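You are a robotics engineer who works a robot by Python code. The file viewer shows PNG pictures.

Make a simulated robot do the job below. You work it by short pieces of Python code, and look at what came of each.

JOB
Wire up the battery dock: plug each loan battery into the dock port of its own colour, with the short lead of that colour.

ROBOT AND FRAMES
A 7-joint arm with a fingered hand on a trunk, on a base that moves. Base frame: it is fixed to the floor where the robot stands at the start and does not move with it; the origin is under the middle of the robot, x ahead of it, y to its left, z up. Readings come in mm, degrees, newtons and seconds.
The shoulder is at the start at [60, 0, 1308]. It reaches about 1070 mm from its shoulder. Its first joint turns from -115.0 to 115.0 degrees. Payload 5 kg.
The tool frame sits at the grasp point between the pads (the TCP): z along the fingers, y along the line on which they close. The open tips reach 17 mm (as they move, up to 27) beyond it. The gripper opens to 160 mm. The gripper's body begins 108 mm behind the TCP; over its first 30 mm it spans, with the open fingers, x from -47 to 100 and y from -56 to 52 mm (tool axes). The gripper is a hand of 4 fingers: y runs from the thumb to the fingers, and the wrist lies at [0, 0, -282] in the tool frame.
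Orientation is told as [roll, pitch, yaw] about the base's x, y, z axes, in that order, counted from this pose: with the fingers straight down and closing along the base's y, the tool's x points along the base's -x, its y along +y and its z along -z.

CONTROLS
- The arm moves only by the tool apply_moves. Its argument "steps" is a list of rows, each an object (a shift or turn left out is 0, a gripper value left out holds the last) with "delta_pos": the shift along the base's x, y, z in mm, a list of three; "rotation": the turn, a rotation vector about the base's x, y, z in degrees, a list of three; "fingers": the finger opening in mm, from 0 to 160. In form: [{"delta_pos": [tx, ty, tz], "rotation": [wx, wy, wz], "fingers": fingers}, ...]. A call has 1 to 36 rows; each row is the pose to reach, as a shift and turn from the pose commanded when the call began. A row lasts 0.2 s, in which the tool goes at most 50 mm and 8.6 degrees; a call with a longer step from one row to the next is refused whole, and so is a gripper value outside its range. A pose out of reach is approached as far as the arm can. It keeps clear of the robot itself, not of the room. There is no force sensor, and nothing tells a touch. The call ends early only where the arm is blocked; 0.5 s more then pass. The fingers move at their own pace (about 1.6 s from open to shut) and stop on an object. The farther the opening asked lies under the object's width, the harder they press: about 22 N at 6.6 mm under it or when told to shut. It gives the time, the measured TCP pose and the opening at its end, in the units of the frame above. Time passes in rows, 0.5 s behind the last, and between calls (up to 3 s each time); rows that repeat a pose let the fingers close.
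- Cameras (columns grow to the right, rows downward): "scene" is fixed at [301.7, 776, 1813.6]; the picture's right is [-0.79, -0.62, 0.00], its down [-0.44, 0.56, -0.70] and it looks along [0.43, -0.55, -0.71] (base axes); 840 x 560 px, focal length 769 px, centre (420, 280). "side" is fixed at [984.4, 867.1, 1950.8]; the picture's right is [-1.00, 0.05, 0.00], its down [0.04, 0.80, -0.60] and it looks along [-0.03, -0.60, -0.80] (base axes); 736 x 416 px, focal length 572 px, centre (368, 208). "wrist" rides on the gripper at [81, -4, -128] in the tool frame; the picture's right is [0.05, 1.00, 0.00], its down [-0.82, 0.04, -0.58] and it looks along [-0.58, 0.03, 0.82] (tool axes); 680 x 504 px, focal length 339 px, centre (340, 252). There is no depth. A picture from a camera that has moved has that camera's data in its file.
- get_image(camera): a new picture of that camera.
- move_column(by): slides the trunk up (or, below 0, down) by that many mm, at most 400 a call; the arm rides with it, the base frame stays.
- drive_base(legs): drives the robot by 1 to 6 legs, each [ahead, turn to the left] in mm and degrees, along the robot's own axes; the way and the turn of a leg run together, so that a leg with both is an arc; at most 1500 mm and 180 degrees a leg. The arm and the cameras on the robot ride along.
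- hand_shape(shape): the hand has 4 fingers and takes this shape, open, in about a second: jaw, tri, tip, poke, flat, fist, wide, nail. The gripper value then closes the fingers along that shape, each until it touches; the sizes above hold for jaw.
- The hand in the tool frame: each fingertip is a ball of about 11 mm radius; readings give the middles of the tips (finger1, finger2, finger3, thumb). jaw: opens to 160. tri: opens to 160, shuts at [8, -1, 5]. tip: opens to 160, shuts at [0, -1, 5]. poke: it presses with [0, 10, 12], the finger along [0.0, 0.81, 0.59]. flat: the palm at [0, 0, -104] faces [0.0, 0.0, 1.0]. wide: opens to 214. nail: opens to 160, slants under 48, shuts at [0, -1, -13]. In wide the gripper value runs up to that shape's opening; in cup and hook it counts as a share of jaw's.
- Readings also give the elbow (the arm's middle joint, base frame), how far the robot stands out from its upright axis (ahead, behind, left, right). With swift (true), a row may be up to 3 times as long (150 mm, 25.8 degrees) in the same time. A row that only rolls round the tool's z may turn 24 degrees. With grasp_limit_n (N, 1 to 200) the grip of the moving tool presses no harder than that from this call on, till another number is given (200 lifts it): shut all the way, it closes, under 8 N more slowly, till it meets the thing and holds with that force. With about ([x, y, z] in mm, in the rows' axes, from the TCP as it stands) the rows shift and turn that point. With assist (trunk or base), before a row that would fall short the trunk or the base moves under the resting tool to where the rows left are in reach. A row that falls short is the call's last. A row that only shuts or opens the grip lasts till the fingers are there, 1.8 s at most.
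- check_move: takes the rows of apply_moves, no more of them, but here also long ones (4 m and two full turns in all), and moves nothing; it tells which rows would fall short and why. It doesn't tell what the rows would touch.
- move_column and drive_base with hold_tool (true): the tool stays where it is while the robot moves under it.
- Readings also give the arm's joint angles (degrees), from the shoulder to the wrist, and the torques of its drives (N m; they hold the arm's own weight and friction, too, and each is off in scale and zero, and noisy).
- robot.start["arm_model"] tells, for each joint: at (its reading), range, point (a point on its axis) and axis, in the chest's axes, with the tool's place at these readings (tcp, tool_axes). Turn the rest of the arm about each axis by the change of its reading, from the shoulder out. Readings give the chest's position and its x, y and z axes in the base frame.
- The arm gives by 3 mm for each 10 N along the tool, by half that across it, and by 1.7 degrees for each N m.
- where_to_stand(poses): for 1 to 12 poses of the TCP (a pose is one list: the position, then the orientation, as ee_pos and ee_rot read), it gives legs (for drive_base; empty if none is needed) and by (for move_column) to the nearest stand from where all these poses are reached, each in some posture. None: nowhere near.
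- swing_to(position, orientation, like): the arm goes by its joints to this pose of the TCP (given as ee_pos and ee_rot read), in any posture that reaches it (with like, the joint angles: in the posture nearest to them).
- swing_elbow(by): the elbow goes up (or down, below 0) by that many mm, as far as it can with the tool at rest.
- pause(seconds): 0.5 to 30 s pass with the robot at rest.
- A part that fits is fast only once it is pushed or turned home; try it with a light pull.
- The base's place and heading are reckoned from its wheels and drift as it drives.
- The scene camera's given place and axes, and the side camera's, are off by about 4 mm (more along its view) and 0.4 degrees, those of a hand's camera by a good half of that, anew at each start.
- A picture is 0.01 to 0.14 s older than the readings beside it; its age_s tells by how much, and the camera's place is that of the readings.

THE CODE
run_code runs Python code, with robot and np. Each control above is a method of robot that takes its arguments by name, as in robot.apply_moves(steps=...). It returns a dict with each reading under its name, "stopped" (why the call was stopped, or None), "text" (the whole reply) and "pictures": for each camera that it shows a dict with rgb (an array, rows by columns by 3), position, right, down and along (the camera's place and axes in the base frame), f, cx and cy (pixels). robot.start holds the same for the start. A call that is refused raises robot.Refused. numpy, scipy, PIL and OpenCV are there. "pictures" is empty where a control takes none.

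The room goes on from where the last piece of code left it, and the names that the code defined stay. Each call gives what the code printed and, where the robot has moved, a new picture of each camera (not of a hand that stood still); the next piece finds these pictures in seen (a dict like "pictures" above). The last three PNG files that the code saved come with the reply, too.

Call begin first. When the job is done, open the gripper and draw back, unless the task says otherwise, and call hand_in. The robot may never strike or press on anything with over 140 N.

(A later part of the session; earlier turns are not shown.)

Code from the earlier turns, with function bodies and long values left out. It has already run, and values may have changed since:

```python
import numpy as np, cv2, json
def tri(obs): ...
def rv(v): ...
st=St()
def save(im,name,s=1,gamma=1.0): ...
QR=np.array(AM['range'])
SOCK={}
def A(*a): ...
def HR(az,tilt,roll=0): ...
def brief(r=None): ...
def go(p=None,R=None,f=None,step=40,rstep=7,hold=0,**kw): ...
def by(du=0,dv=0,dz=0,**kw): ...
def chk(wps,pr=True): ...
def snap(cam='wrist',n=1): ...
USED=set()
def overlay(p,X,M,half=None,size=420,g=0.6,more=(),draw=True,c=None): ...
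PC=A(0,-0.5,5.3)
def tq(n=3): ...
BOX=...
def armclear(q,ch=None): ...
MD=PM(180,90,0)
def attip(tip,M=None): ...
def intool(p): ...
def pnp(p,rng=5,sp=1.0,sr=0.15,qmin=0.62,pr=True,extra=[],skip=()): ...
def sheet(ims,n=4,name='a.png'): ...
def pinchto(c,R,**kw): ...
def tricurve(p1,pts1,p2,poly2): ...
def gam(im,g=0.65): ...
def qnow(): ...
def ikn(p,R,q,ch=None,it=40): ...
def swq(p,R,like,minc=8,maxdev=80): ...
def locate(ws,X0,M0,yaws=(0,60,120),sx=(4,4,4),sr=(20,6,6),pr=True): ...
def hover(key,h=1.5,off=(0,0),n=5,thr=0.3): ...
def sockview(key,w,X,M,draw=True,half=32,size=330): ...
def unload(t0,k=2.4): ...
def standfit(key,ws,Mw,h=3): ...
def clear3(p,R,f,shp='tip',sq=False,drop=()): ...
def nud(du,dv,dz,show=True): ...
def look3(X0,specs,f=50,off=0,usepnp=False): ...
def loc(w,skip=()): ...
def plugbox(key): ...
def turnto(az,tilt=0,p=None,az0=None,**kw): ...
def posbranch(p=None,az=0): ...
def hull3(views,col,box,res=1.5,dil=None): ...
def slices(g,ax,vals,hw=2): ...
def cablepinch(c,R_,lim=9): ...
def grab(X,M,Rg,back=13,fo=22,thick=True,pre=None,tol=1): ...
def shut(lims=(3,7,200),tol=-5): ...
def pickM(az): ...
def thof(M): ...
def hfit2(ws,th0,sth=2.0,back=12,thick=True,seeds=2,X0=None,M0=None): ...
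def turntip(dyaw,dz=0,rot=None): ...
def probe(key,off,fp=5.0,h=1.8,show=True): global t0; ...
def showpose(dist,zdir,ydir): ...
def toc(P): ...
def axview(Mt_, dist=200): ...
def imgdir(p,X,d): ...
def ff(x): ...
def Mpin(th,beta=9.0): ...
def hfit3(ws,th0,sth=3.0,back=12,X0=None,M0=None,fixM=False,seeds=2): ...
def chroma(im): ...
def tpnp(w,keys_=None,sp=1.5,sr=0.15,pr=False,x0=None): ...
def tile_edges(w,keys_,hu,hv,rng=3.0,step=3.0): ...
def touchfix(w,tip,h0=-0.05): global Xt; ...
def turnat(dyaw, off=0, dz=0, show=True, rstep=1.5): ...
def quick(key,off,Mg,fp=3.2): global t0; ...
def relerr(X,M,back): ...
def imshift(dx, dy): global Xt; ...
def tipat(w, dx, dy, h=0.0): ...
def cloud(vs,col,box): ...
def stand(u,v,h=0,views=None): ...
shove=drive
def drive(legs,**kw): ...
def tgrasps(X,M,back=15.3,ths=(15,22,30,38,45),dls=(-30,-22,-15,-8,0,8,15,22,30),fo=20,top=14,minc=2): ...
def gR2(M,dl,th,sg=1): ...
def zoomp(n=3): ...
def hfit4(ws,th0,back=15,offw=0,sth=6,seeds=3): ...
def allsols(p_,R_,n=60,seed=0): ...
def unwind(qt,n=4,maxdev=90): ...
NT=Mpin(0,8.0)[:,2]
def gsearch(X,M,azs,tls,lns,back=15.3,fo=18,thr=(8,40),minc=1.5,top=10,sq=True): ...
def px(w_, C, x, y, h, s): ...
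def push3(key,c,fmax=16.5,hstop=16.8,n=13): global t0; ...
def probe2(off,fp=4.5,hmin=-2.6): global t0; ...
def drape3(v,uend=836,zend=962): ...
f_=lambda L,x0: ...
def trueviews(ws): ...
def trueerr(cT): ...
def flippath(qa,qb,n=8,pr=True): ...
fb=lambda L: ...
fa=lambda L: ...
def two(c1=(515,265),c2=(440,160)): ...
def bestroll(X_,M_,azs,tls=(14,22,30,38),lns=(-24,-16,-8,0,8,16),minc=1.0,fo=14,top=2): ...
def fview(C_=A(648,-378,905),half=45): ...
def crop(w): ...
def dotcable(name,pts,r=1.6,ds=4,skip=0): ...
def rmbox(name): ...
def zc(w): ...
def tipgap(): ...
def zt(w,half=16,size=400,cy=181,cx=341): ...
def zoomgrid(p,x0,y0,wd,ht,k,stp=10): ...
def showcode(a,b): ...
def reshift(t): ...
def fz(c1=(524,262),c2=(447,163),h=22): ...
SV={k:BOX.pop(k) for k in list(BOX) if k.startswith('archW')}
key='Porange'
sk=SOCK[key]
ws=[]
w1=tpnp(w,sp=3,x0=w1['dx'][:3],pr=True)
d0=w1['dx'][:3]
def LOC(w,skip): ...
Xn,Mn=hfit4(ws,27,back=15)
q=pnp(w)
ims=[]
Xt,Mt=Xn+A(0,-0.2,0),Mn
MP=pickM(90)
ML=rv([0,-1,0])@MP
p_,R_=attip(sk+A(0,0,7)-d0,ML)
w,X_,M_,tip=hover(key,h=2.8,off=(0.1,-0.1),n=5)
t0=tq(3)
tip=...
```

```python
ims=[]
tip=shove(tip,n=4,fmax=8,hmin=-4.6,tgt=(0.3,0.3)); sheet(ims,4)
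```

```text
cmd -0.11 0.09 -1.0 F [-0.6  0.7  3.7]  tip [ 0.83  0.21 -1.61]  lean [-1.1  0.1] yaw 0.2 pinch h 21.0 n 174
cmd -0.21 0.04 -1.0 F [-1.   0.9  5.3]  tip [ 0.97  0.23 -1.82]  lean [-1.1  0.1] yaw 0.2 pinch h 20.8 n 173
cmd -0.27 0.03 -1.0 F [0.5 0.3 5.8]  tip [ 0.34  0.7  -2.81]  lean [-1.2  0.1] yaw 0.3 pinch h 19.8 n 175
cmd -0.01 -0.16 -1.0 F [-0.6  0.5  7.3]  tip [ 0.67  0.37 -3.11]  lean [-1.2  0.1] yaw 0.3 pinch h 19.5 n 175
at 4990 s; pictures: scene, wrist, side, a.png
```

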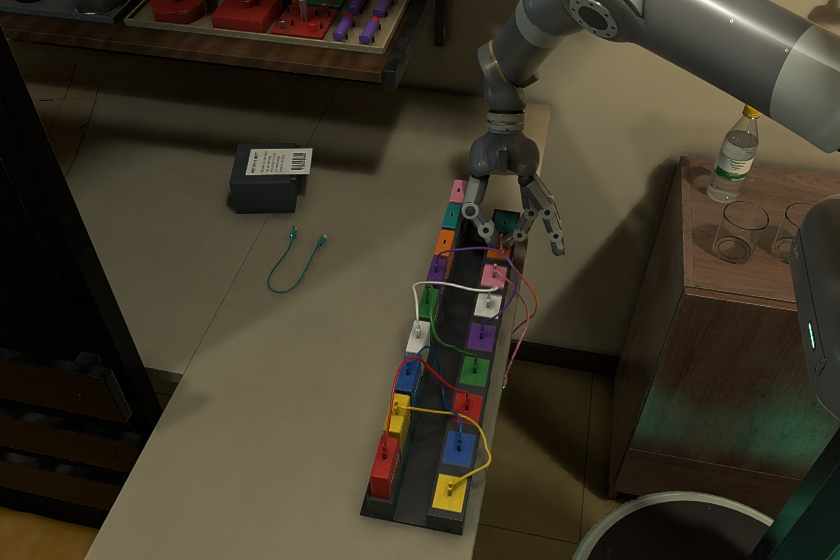

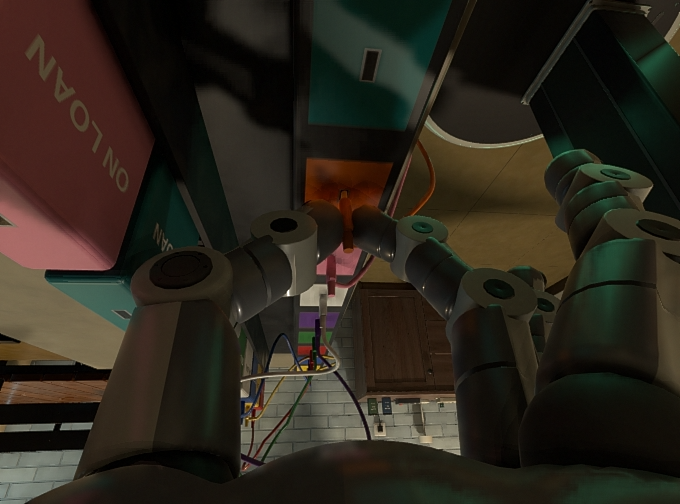

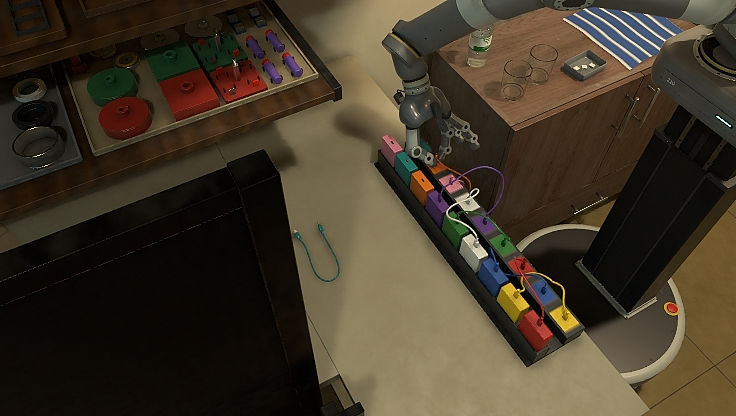

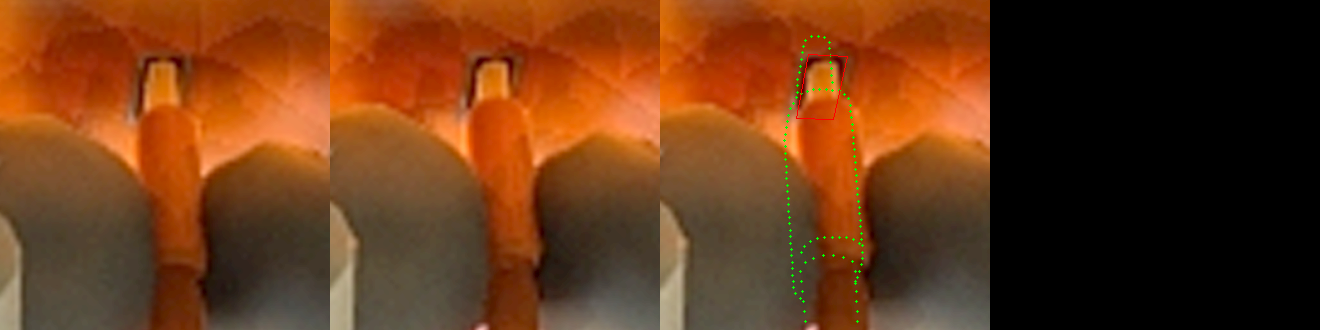

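```python
ims=[]
tip=shove(tip,n=7,fmax=13,hmin=-5.2,tgt=(0.5,0.3))
unload(t0); go(f=14,hold=3,tol=-15); by(0,0,7,tol=-15,hold=1)
pinchto(sk+A(0,0,26)-d0, rv([0,-2,0])@HR(88,16),hold=2,tol=-5)
w=loc(snap('wrist',3),(key,)); ims.append(sockview(key,w,SOCK[key],MD,False,half=40))
X1,M1=standfit(key,[w],pickM(90),h=3.5); ims.append(overlay(w,X1,M1,size=330,half=35)); sheet(ims,3)
```

```text
cmd -0.07 -0.02 -1.0 F [0.4 0.2 8.2]  tip [ 0.32  0.68 -3.97]  lean [-1.2  0.1] yaw 0.3 pinch h 18.7 n 173
cmd 0.07 -0.15 -1.0 F [-0.9  0.7  9.4]  tip [ 0.76  0.4  -4.42]  lean [-1.2  0.1] yaw 0.3 pinch h 18.2 n 173
cmd -0.11 -0.04 -1.0 F [0.2 0.3 9.8]  tip [ 0.45  0.64 -4.53]  lean [-1.3  0.2] yaw 0.3 pinch h 18.1 n 173
cmd 0.02 -0.14 -1.0 F [-0.2  1.6 12.4]  tip [ 0.58  0.45 -4.71]  lean [-1.3  0.1] yaw 0.3 pinch h 17.9 n 170
cmd -0.03 -0.06 -1.0 F [-0.7  2.3 15.2]  tip [ 0.8   0.48 -4.88]  lean [-1.5  0. ] yaw 0.3 pinch h 17.8 n 173
unloaded F [ 0.3  0.2 -1.1]
stand 0.57 X [0.1 0.1 5. ] lean [-2.1  0.9] yaw 1.5
at 5008 s; pictures: scene, wrist, side, a.png
```

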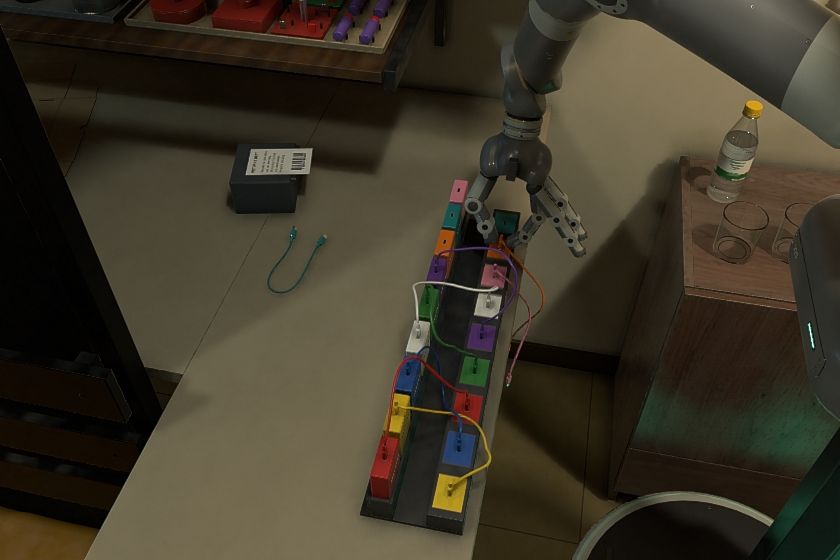

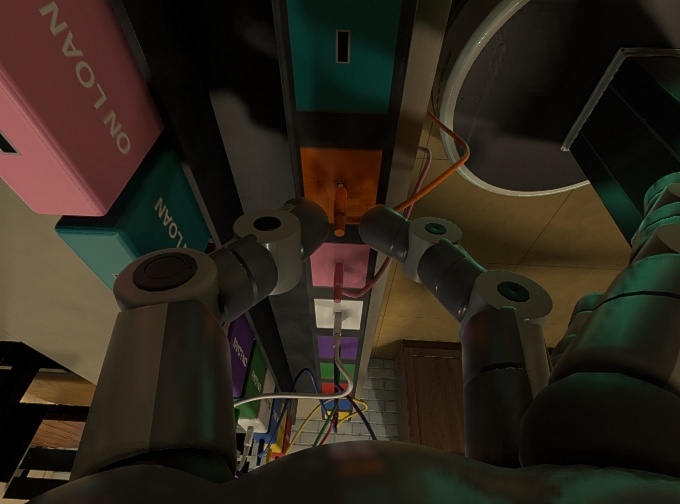

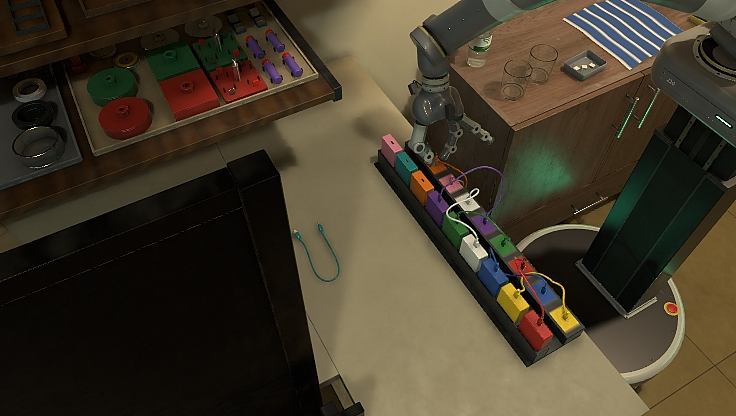

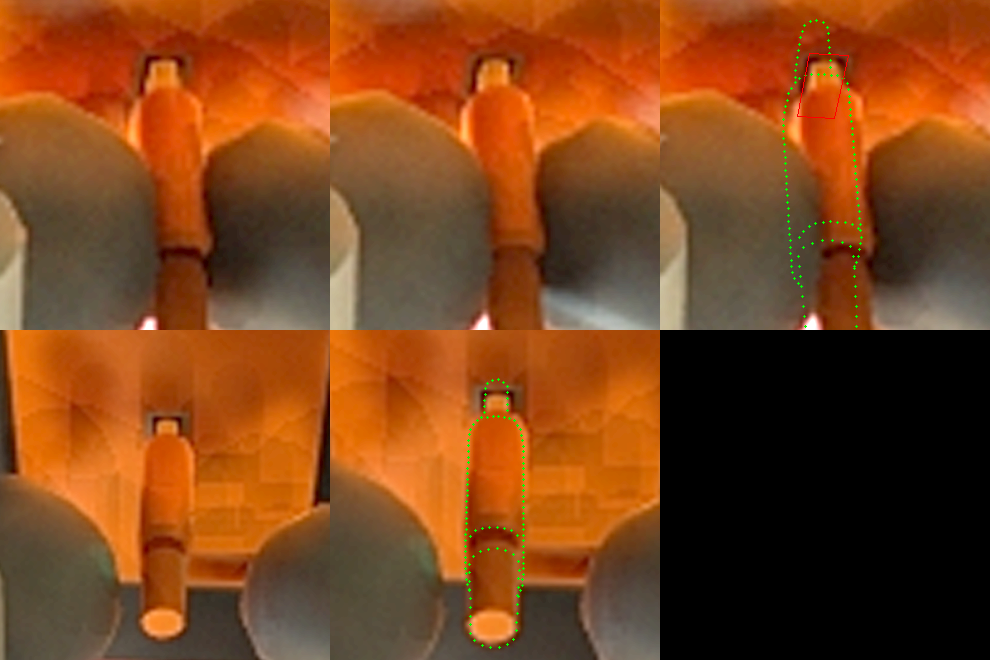

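```python
ims=[]
w=push3(key,A(0.2,0,20.2),fmax=14,hstop=17.9)
w=push3(key,A(0.2,0,24.0),fmax=15.5); ims.append(sockview(key,w,SOCK[key],MD,False,half=24)); sheet(ims,5)
```

```text
pinch [-0.02 -0.04 20.05]
shut [ 0.  -0.1 19.2] 0.0
 F [-0.4  0.2  1.7] pinch [-0.  -0.1 18.9] 0.0
 F [-0.9  0.8  6.6] pinch [-0.1 -0.2 18.5] 0.0
 F [-1.1  0.6  7.5] pinch [-0.   0.1 18.4] 0.0
 F [-2.2  1.2 10.8] pinch [ 0.3 -0.2 17.9] 0.0
unloaded F [ 0.3 -0.9  0.3]
stand 0.46 X [-0.2 -1.6  3.3] lean [ -1.1 -27.6] yaw 0.7
pinch [ 0.13 -0.34 24.06]
shut [ 0.2 -0.6 24. ] 0.0
 F [-0.7  0.5  4. ] pinch [ 0.3 -0.7 23.4] 0.1
 F [-1.   0.5  7.2] pinch [ 0.2 -0.7 23.1] 0.5
 F [-1.1  0.3  8.9] pinch [-0.  -0.2 22.7] 0.6
 F [-1.2  0.5 11.8] pinch [-0.2 -0.3 22.2] 0.6
 F [-1.   0.6 13.2] pinch [-0.2 -0.1 21.7] 0.8
 F [-1.8 -0.2 10.3] pinch [ 0.4 -0.6 18.8] 0.9
 F [-1.2 -0.4 11.3] pinch [ 0.2 -0.7 18.6] 0.9
 F [-0.9 -1.2 13.7] pinch [ 0.2 -0.3 18.2] 1.1
 F [-1.  -1.7 17. ] pinch [ 0.2 -0.5 17.9] 1.5
unloaded F [ 0.  -2.7 -0.1]
stand 0.46 X [-0.2  0.3  2.1] lean [1.3 4.4] yaw 1.3
at 5063 s; pictures: scene, wrist, side, a.png
```

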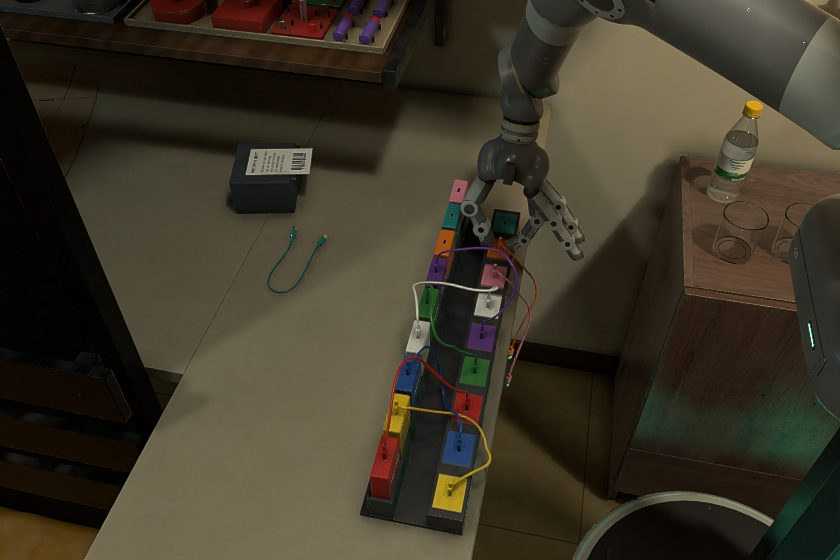

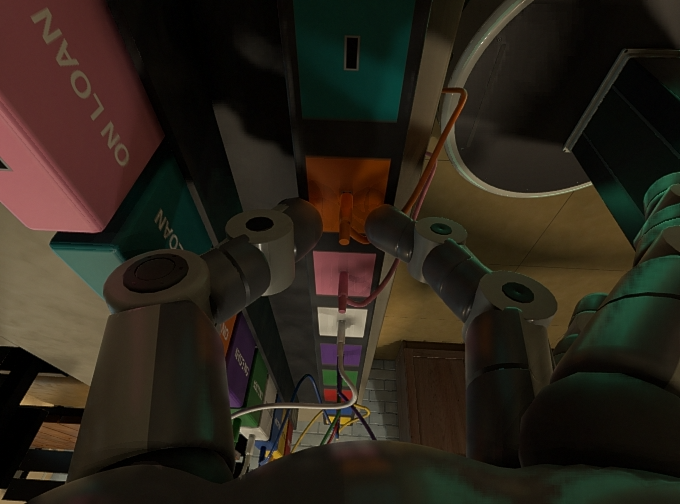

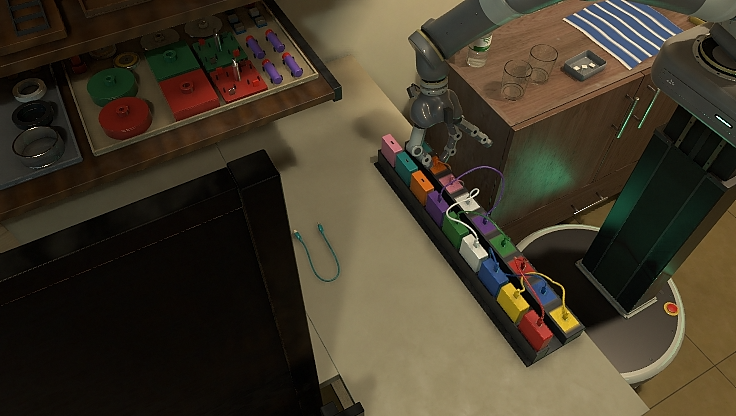

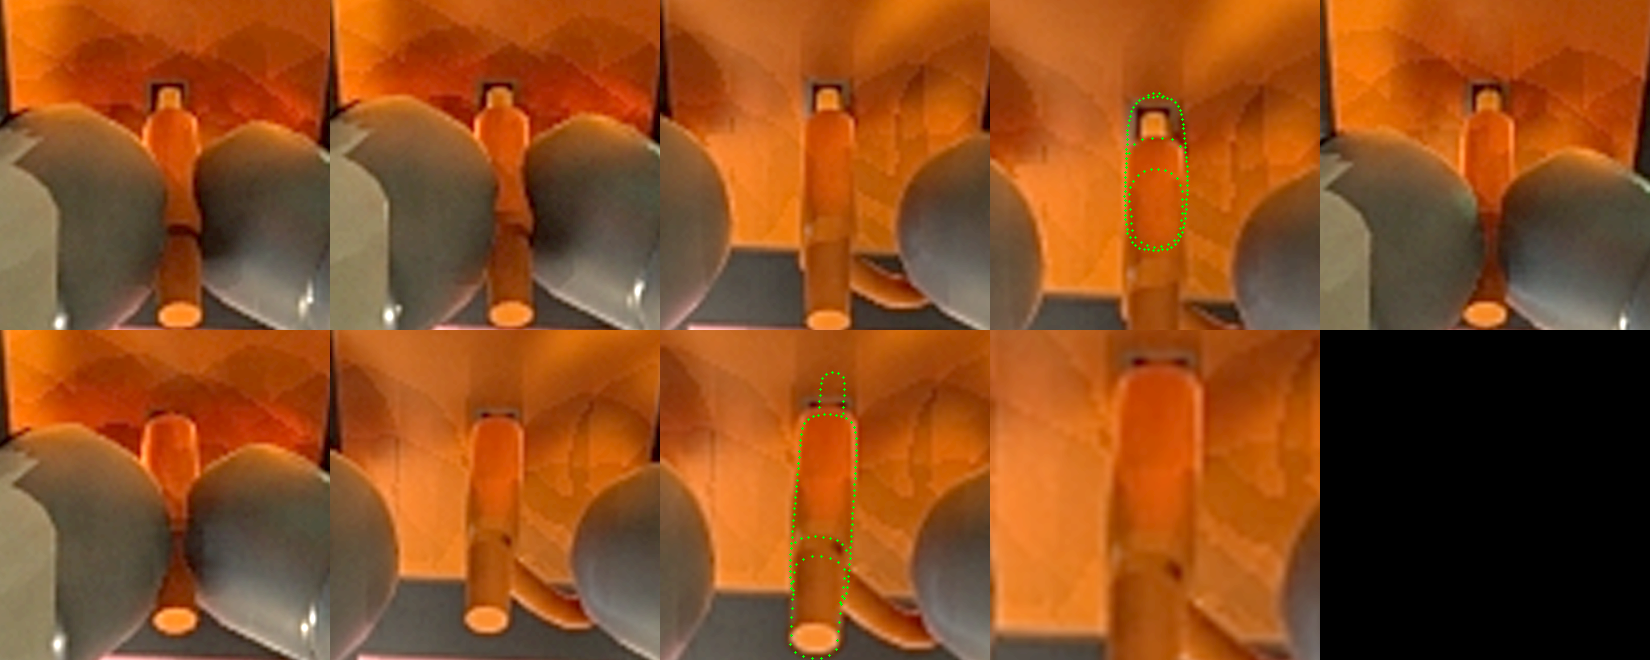

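```python
ims=[]
w=push3(key,A(0.1,0,23.3),fmax=16.5); ims.append(sockview(key,w,SOCK[key],MD,False,half=24)); sheet(ims,5)
```

```text
pinch [ 0.38 -0.19 23.05]
shut [ 0.4 -0.6 23.5] 0.0
 F [0.4 0.2 3.1] pinch [ 0.2 -0.9 23.2] 0.0
 F [ 0.9 -0.2  7.7] pinch [ 0.  -0.9 22.8] 0.0
 F [ 0.6 -0.2  9.6] pinch [ 0.3 -0.6 22.4] 0.0
 F [ 0.9 -0.4 12.2] pinch [ 0.2 -0.8 22.1] 0.0
 F [ 0.5 -1.3 14.3] pinch [ 0.7 -0.5 21.8] 0.0
 F [ 1.1 -1.2 16.6] pinch [ 0.4 -0.6 21.6] 0.0
unloaded F [ 0.9 -2.7  0.9]
stand 0.48 X [-0.2  0.   1.8] lean [ 1.  -1.6] yaw -6.2
at 5089 s; pictures: scene, wrist, side, a.png
```

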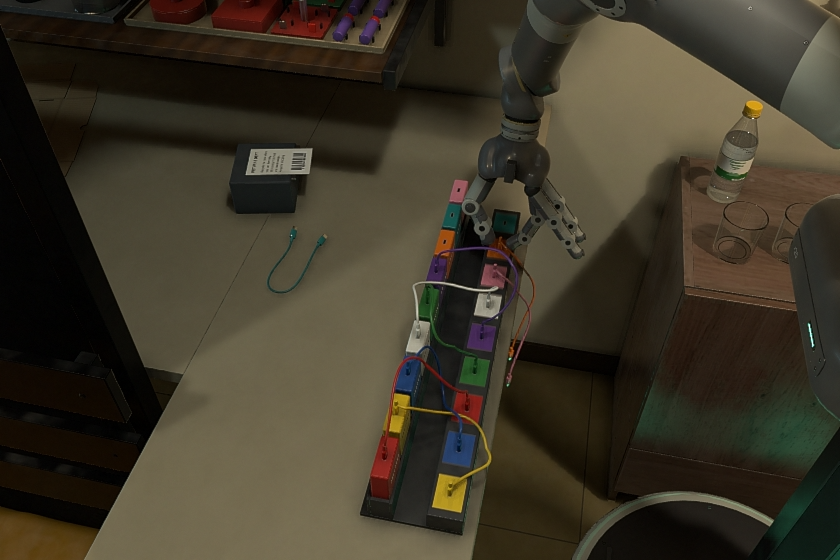

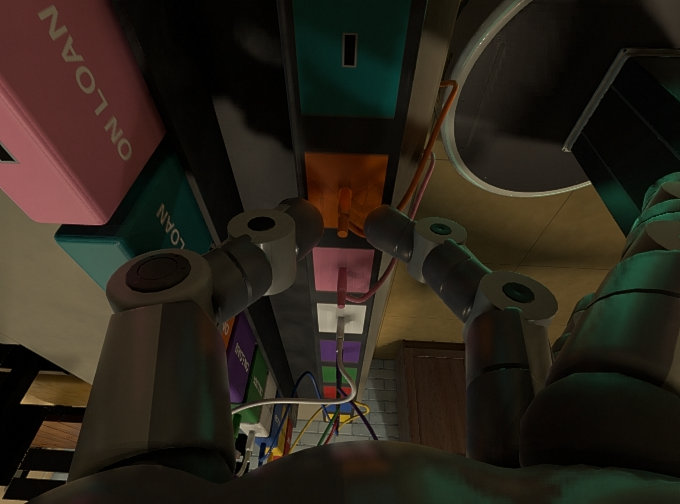

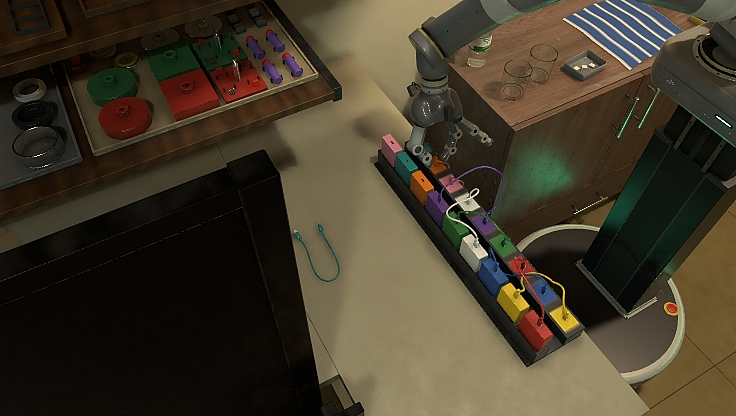

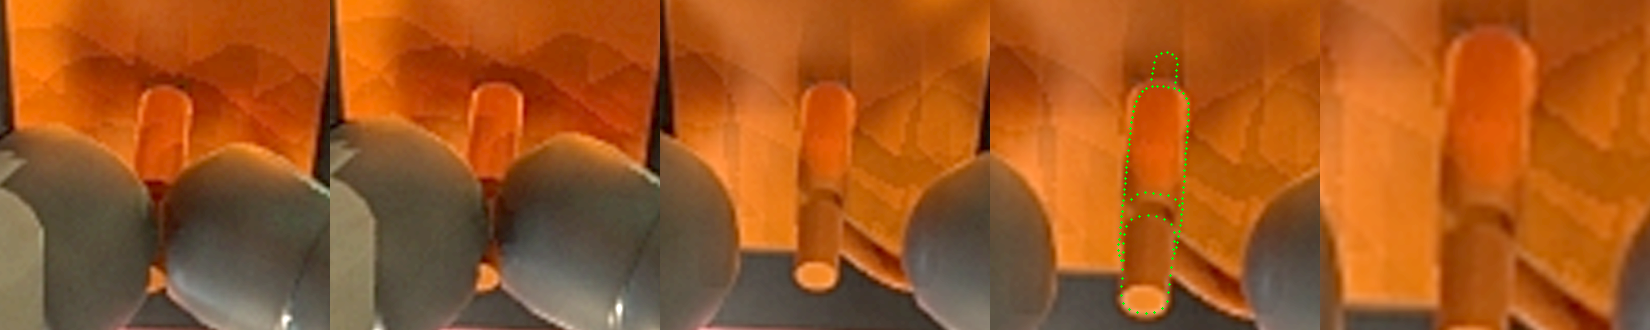

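```python
ims=[]
w=push3(key,A(0.0,0.5,21.8),fmax=17.5); ims.append(sockview(key,w,SOCK[key],MD,False,half=24)); sheet(ims,5)
```

```text
pinch [-0.24  0.66 21.42]
shut [-0.   0.7 21.3] 0.0
 F [1.4 0.5 2.4] pinch [-0.2  0.5 21. ] 0.0
 F [1.7 0.7 4.3] pinch [-0.3  0.5 20.8] 0.0
 F [0.1 1.1 7.6] pinch [ 0.1  0.5 20.5] 0.0
 F [-0.6  1.3  9.8] pinch [ 0.3  0.5 20.3] 0.0
 F [ 0.3  1.7 13.8] pinch [ 0.   0.4 19.9] 0.0
 F [-0.6  1.9 16.5] pinch [ 0.4  0.3 19.6] 0.0
 F [-0.7  1.9 16.4] pinch [ 0.4  0.3 19.5] 0.0
OFF by [ 1.19 -0.55  9.02]
off
unloaded F [ 0.7  0.3 -1.1]
stand 0.47 X [-0.  -0.1  2.3] lean [ 0.7 -3.7] yaw -2.1
at 5117 s; pictures: scene, wrist, side, a.png
```

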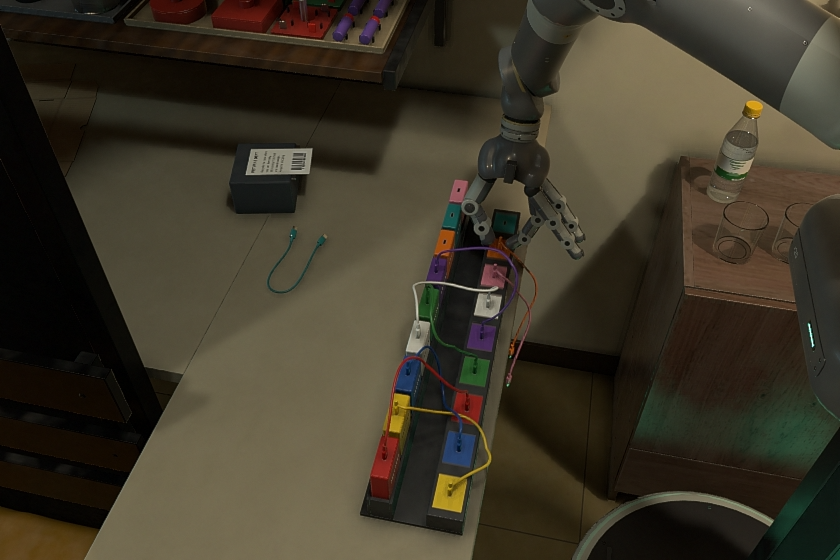

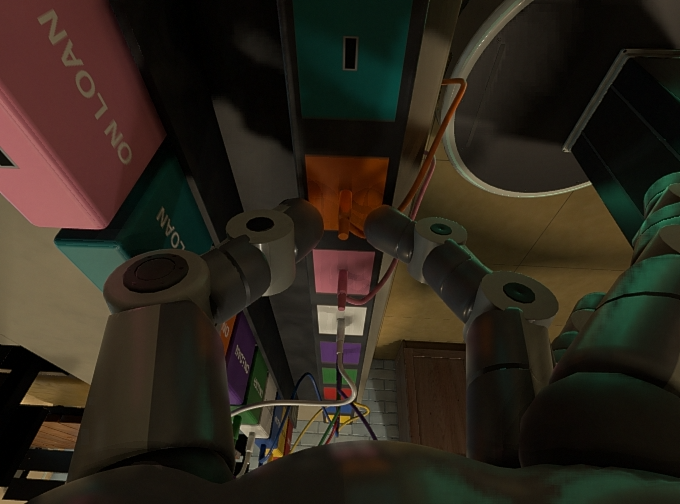

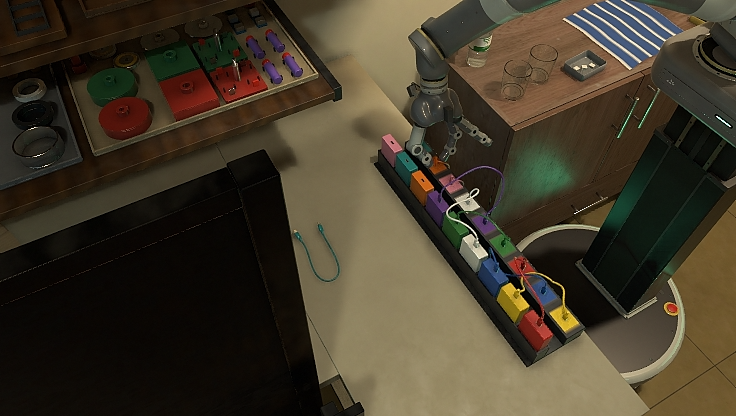

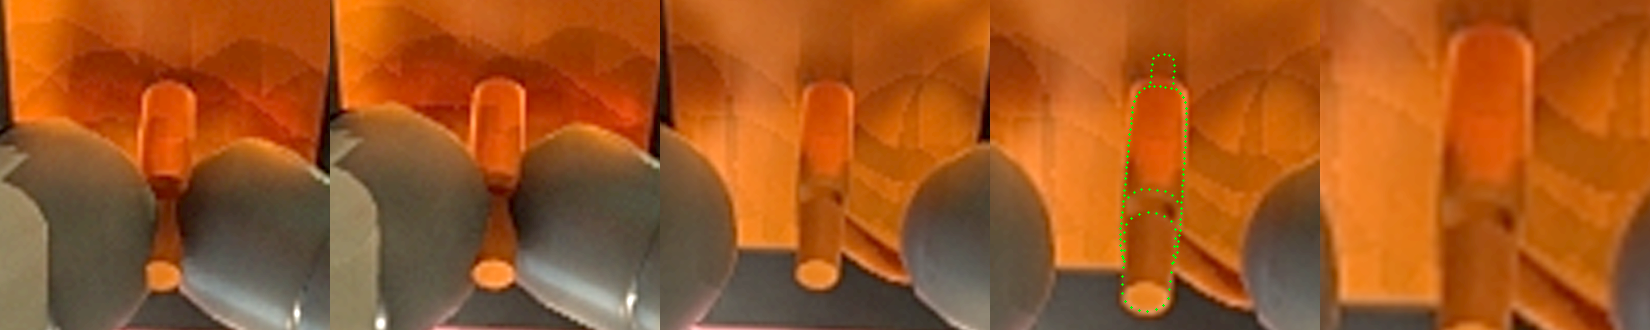

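```python
USED.add(key); plugbox(key); LOC=None
by(0,-5,30,step=10,tol=-5); by(-15,-10,50,step=15,tol=-5); BOX.update(SV)
go(A(610,-395,1070),f=30,step=20); turnto(0,5,p=A(570,-390,1060)); brief()
go(A(565,-380,950),HR(0,12),f=50,hold=3); brief()
wA=snap('wrist',2); s=snap('scene',2); save(zoomgrid(s,480,260,80,140,5),'a.png')
```

```text
every row is in reach
every row is in reach
every row is in reach
t 5130.3 at [ 569.2 -390.1 1060. ] err [-0.8 -0.1 -0. ] rerr [-0.2 -0.2  0.1] gap 31.5 q [  67   32   27  126  -34   27 -116] elb [ 340. -309. 1668.] 
t 5131.6 at [ 566.3 -380.6  950.2] err [ 1.3 -0.6  0.2] rerr [0.2 0.2 0. ] gap 50.7 q [  58   46   13  127  -36    1 -104] elb [ 401. -350. 1605.]
at 5132 s; pictures: scene, wrist, side, a.png
```

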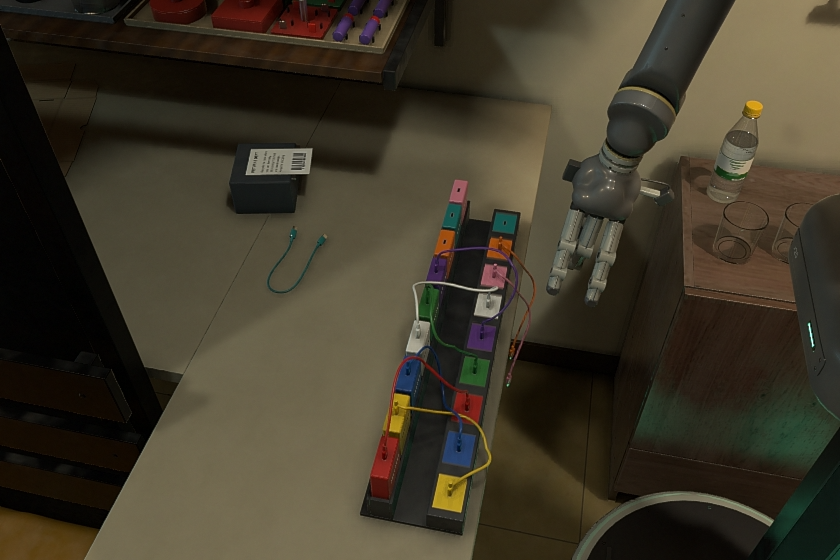

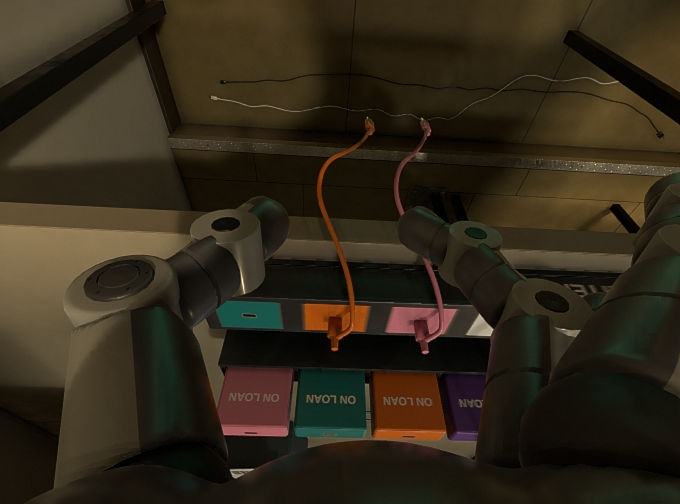

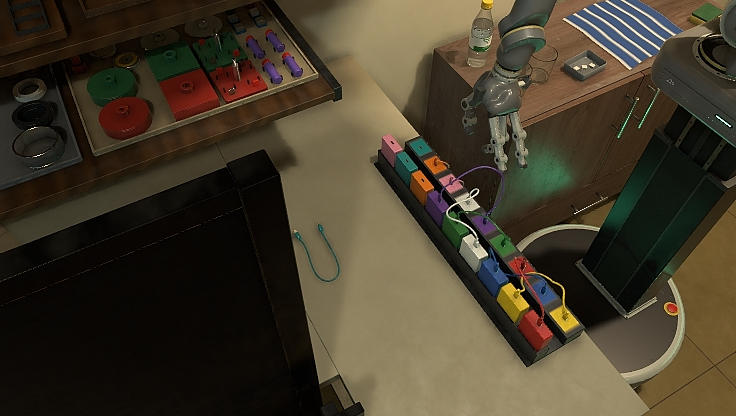

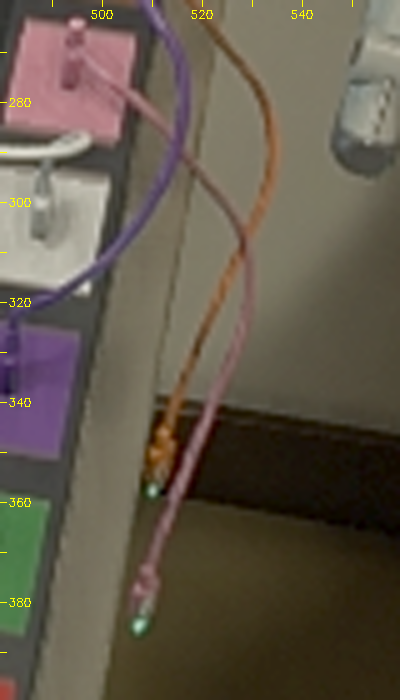

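```python
C,rs=tri([(wA,370,127),(s,511.5,351)]); print(C,rs)
Cp,rs=tri([(wA,426,129),(s,508.5,378)]); print(Cp,rs)
Pc=tricurve(wA,[(362,142),(340,153),(322,170),(320,195),(330,230),(345,270)],s,[(512,345),(520,327),(528,309),(533.5,294),(532,281),(521,265),(512,252),(504,246)])
swq(A(545,C[1],850),HR(0,33),[45,65,0,132,0,-55,-70],maxdev=120)
go(A(550,C[1],770),HR(0,36),step=25)
ws=look3(C,[(0,38,235),(25,38,235),(-22,38,235)]); brief()
X,M,w2=locate(ws,C+A(0,0,-8),MD,sx=(6,6,6),sr=(20,15,15))
ims=[overlay(w,X,M,size=400,half=45) for w in w2]; sheet(ims,3)
```

```text
[ 644.94 -347.67  691.1 ] [0.79, 0.79]
[ 642.66 -283.6   692.65] [0.33, 0.33]
(362, 142) [ 639.  -358.6  735.2] 0.03
(340, 153) [ 626.1 -381.8  780.7] 0.02
(322, 170) [ 623.1 -396.9  814.2] 0.13
(320, 195) [ 630.4 -397.3  839.2] 0.14
(330, 230) [ 642.2 -388.1  867.2] 0.09
(345, 270) [ 653.6 -375.6  897.7] 0.02
path: hand (51.1, 'f3', 'table', np.float64(0.54)) arm (146.8, 18, 'bottle') dev 16
t 5134.0 at [ 544.7 -347.6  850.1] err [-0.3  0.   0.1] rerr [ 0.3 -0.2  0. ] gap 50.8 q [ 45  68 -10 130 -27 -61 -82] elb [ 492. -365. 1468.] 
t 5139.8 at [ 571.8 -320.5  722.9] err [-0.8 -0.1 -0.1] rerr [ 0.1 -0.  -0.2] gap 50.9 q [ 49  92   5 116   7 -74 -88] elb [ 485. -391. 1309.] 
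locate s 0.68 X [ 642.3 -346.7  683.6] lean [ 0.4 -0.2] yaw -27.3 ray res [0.68, 1.06, 0.5] alt yaw [' -27.3', ' -27.3']
at 5140 s; pictures: scene, wrist, side, a.png
```

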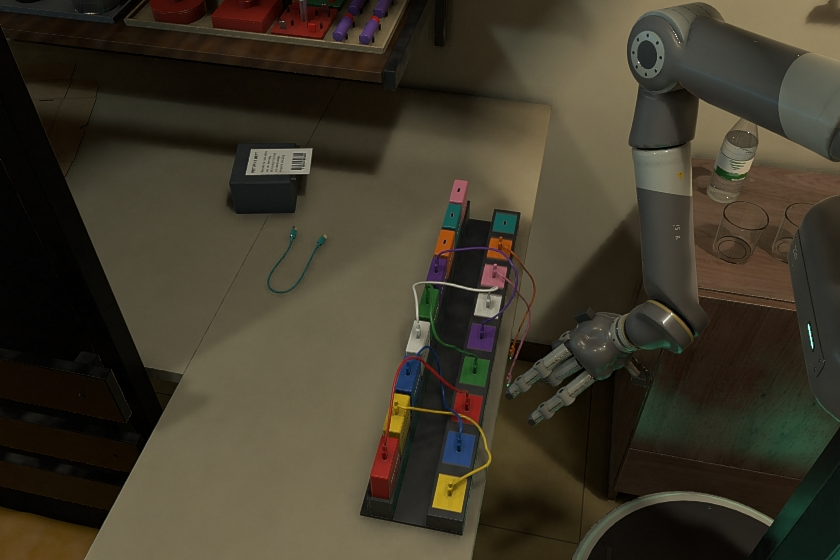

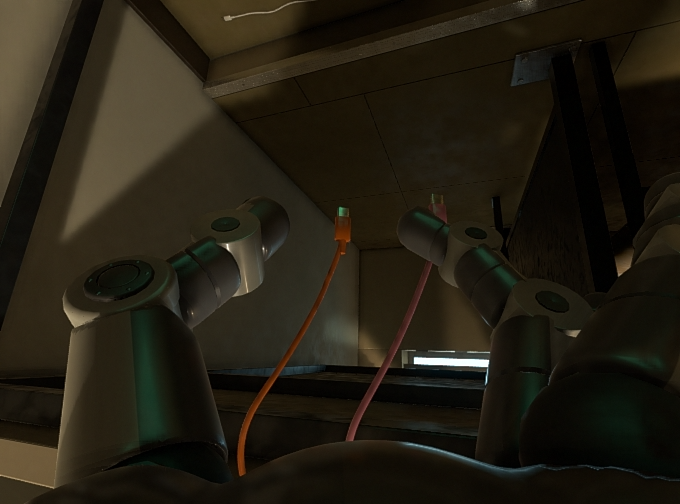

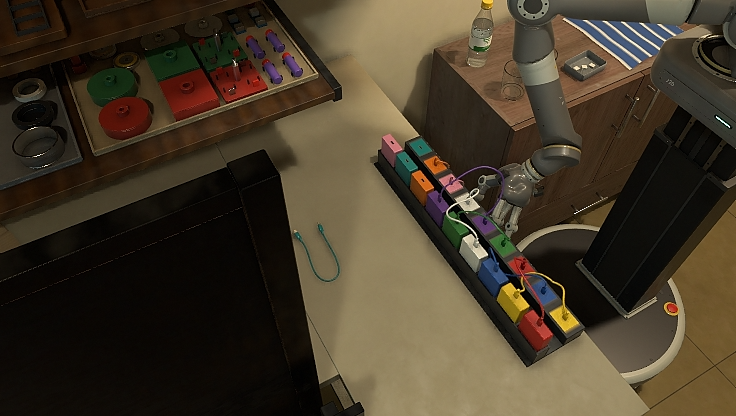

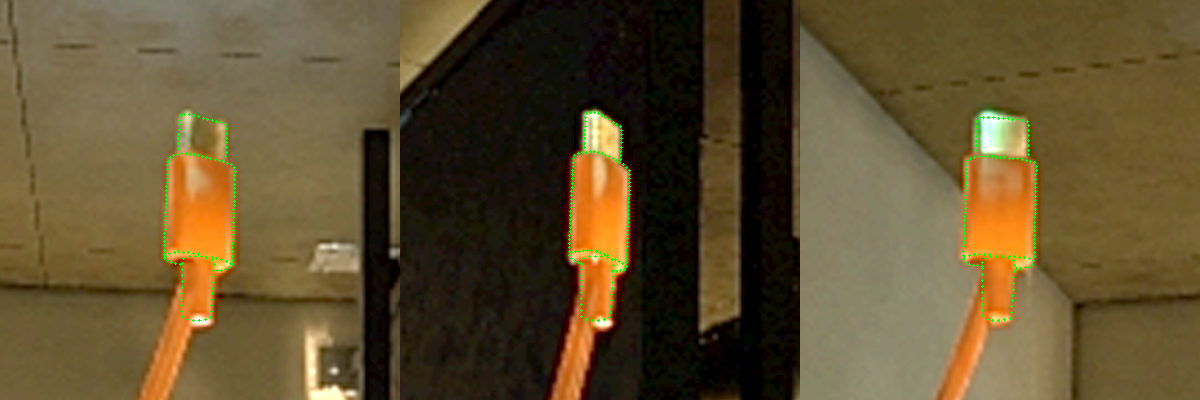

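```python
save(np.hstack([gam(w['rgb']) for w in (ws[1],ws[2])]),'w.png')
Xt0,Mt0=Xt.copy(),Mt.copy()
for bk in ('Borange','Bteal','Bpink'):
  for th in (40,45,50,55):
    Mt=Mpin(th,8.8)@rv([1,0,0]); Xt=PC+15*Mt[:,0]
    p_,R_=attip(SOCK[bk]+A(0,0,-3),pickM(90))
    q,e=ikn(p_,R_,[36,50,4,100,-128,-75,-35]); q2,e2=ikn(p_,R_,[19,69,-33,80,26,86,79])
    print(bk,th,clear3(p_,R_,0,sq=True),np.round(q),round(e,2),armclear(q),'|',np.round(q2),round(e2,2),armclear(q2))
Xt,Mt=Xt0,Mt0
```

```text
Borange 40 (1.9, 'thnail', 'bats') [  36.   73.    4.   57. -127. -100.  -16.] 0.0 (19.3, 18, 'shelf') | [ 21.  76. -28.  57.  14. 112.  84.] 0.0 (19.3, 18, 'shelf')
Borange 45 (2.6, 'thnail', 'bats') [  38.   77.    7.   51. -124. -107.  -13.] 0.0 (19.0, 18, 'shelf') | [ 25.  79. -25.  51.  10. 119.  82.] 0.0 (19.0, 18, 'shelf')
Borange 50 (3.4, 'thnail', 'bats') [  40.   82.   10.   45. -120. -115.   -9.] 0.0 (18.7, 18, 'shelf') | [ 28.  83. -22.  45.   6. 126.  79.] 0.0 (18.7, 18, 'shelf')
Borange 55 (4.4, 'thnail', 'bats') [  42.   87.   14.   37. -116. -124.   -2.] 0.0 (18.4, 18, 'shelf') | [ 31.  88. -19.  37.   1. 135.  75.] 0.0 (18.4, 18, 'shelf')
Bteal 40 (1.9, 'thnail', 'bats') [  40.   81.    6.   39. -124. -114.   -9.] 0.0 (19.3, 18, 'shelf') | [ 29.  84. -28.  39.   6. 123.  82.] 0.0 (19.3, 18, 'shelf')
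Bteal 45 (2.6, 'thnail', 'bats') [  42.   89.   10.   27. -119. -127.   -0.] 0.0 (19.0, 18, 'shelf') | [ 34.  90. -25.  27.   0. 134.  78.] 0.0 (19.0, 18, 'shelf')
Bteal 50 (3.4, 'thnail', 'bats') [  43.   95.   15.   16. -112. -139.   10.] 0.03 (27.7, 18, 'shelf') | [ 41.  94.   3.  17. -27. 140.  81.] 0.03 (22.1, 18, 'shelf')
Bteal 55 (4.4, 'thnail', 'bats') [  44.  102.   21.    5. -106. -151.   20.] 0.11 (50.6, 18, 'shelf') | [ 43.  93.  14.  23. -31. 136.  84.] 0.07 (30.7, 18, 'shelf')
Bpink 40 (1.9, 'thnail', 'bats') [  44.   97.    9.    8. -115. -138.    8.] 0.09 (44.0, 18, 'shelf') | [ 41.  90.  -4.  20. -20. 130.  85.] 0.07 (28.7, 18, 'shelf')
Bpink 45 (2.6, 'thnail', 'bats') [  46.   97.   10.    9. -114. -139.    7.] 0.13 (58.6, 18, 'shelf') | [ 42.  91.   2.  20. -24. 132.  84.] 0.12 (34.2, 18, 'shelf')
Bpink 50 (3.4, 'thnail', 'bats') [  47.   98.   12.    8. -112. -142.    9.] 0.21 (79.2, 18, 'shelf') | [ 44.  92.   8.  20. -27. 134.  84.] 0.17 (39.6, 18, 'shelf')
Bpink 55 (4.4, 'thnail', 'bats') [  49.  100.   14.    7. -110. -145.   11.] 0.29 (102.5, 18, 'shelf') | [ 45.  93.  12.  21. -29. 135.  84.] 0.22 (45.6, 18, 'shelf')
at 5140 s; pictures: w.png
```

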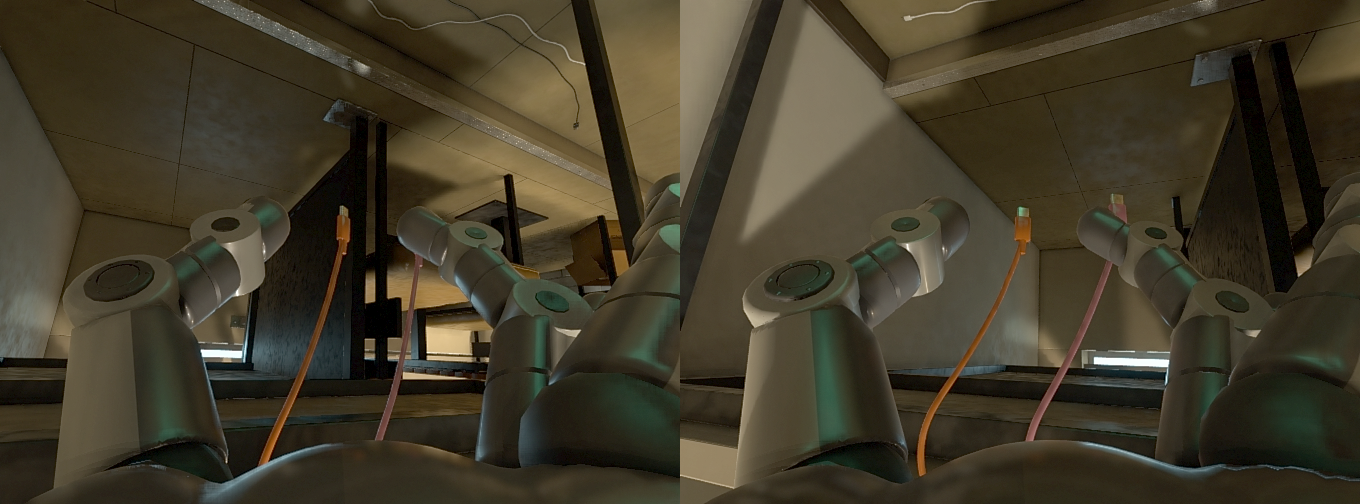

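```python
pts=tricurve(ws[2],[(337,265),(324,295),(305,333),(280,370),(255,402),(243,430),(242,465)],ws[1],[(341,250),(333,285),(320,325),(303,368),(285,410),(272,440),(262,465)])
print([ (j['range']) for j in robot.start['arm_model']['joints']] if 'joints' in robot.start['arm_model'] else QR)
cab=np.vstack([pts[:5],Pc[2:4]]); cg=X-M[:,0]*15.3
for az,tl,ln in ((63,44,0),(63,48,0),(60,48,-6),(56,48,-6),(50,48,-8),(63,52,-6),(56,52,-8),(70,48,6),(76,48,10)):
    R_=HR(az,tl)@rv([ln,0,0]); p_=cg-R_@PC; n=R_@NT; at=R_.T@M[:,0]
    print(az,tl,ln,'th %.0f roll %.0f side %.0f'%(np.degrees(np.arctan2(at[0],at[2])),np.degrees(np.arctan((n@M[:,1])/(n@M[:,2]))),np.degrees(np.arcsin(n@M[:,0]))),[np.round(R_.T@(c-p_)).astype(int).tolist() for c in cab[2:]],clear3(p_,R_,18))
```

```text
(337, 265) [ 642.3 -349.9  717.2] 0.07
(324, 295) [ 637.9 -356.6  737.9] 0.12
(305, 333) [ 633.1 -366.2  762.5] 0.04
(280, 370) [ 625.5 -377.6  784.4] 0.05
(255, 402) [ 617.9 -387.9  802. ] 0.02
(243, 430) [ 617.8 -394.   816.9] 0.03
(242, 465) [ 622.1 -394.4  829.8] 5.36
[[-112.  112.]
 [ -18.  155.]
 [-147.  147.]
 [   2.  147.]
 [-164.  164.]
 [-164.  164.]
 [-172.  172.]]
63 44 0 th 44 roll -5 side -6 [[-29, -1, -55], [-34, 1, -81], [-37, 3, -102], [-42, -6, -115], [-61, -13, -131]] (4.1, 'body', 'table')
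63 48 0 th 48 roll -6 side -6 [[-33, -1, -53], [-40, 1, -78], [-45, 3, -99], [-50, -6, -112], [-70, -13, -126]] (11.5, 'body', 'table')
60 48 -6 th 48 roll -4 side -2 [[-33, 4, -53], [-40, 7, -78], [-45, 11, -99], [-50, 3, -112], [-71, -2, -126]] (7.5, 'body', 'table')
56 48 -6 th 48 roll -8 side -2 [[-33, 2, -53], [-40, 5, -78], [-45, 8, -99], [-51, 0, -111], [-72, -5, -126]] (11.5, 'body', 'table')
50 48 -8 th 48 roll -13 side -0 [[-33, 2, -53], [-40, 4, -78], [-45, 6, -99], [-52, -2, -111], [-73, -6, -125]] (16.0, 'body', 'table')
63 52 -6 th 52 roll -1 side -2 [[-37, 5, -51], [-46, 9, -74], [-52, 13, -95], [-58, 6, -108], [-79, 1, -121]] (13.0, 'body', 'table')
56 52 -8 th 52 roll -7 side -0 [[-37, 4, -51], [-46, 8, -75], [-52, 11, -95], [-59, 3, -108], [-81, -1, -121]] (17.7, 'body', 'table')
70 48 6 th 48 roll -3 side -10 [[-33, -5, -53], [-40, -4, -78], [-45, -2, -99], [-50, -12, -111], [-70, -20, -126]] (12.9, 'body', 'table')
76 48 10 th 48 roll -0 side -12 [[-33, -6, -53], [-41, -6, -77], [-46, -5, -99], [-50, -14, -111], [-69, -24, -125]] (12.9, 'body', 'table')
at 5140 s; pictures: none, as the robot has not moved
```

```python
ims=[]
Rg=HR(58,50)@rv([-7,0,0]); cg=X-M[:,0]*15.0
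d=Rg[:,2]-M[:,0]*(Rg[:,2]@M[:,0]); d/=np.linalg.norm(d); print(d,clear3(cg-Rg@PC,Rg,20))
wps=[(A(565,-355,722),HR(5,40)),(cg-d*85+A(-15,0,5)-HR(35,46)@PC,HR(35,46)),(cg-d*45-Rg@PC,Rg),(cg-Rg@PC,Rg)]
q=np.array(qnow(),float)
for p_,R_ in wps:
    q,e=ikn(p_,R_,q); print(np.round(p_),np.round(q),round(e,3),clear3(p_,R_,22),armclear(q))
print(chk(wps))
```

```text
[0.4  0.92 0.  ] (12.8, 'body', 'table')
[ 565. -355.  722.] [ 49.  90.  -9. 108. -30. -68. -83.] 0.0 (91.2, 'cam', 'cab') (112.0, 18, 'cab')
[ 590. -427.  707.] [ 52.  98. -18.  75. -68. -74. -60.] 0.0 (36.3, 'wrist', 'bottle') (46.3, 18, 'bottle')
[ 623. -392.  702.] [ 49. 109. -19.  44. -87. -92. -38.] 0.0 (24.0, 'body', 'table') (59.9, 18, 'table')
[ 640. -350.  702.] [ 44. 105. -18.  53. -86. -87. -43.] 0.0 (12.8, 'body', 'table') (42.1, 18, 'table')
would fall short: row 3 (row 3: the arm would meet the robot's body; short by 6.0 mm and 4.0 degrees; another posture of the arm reaches the last pose; with assist the robot looks for a place from which the rows are in reach)
False
at 5140 s; pictures: scene, wrist, side
```

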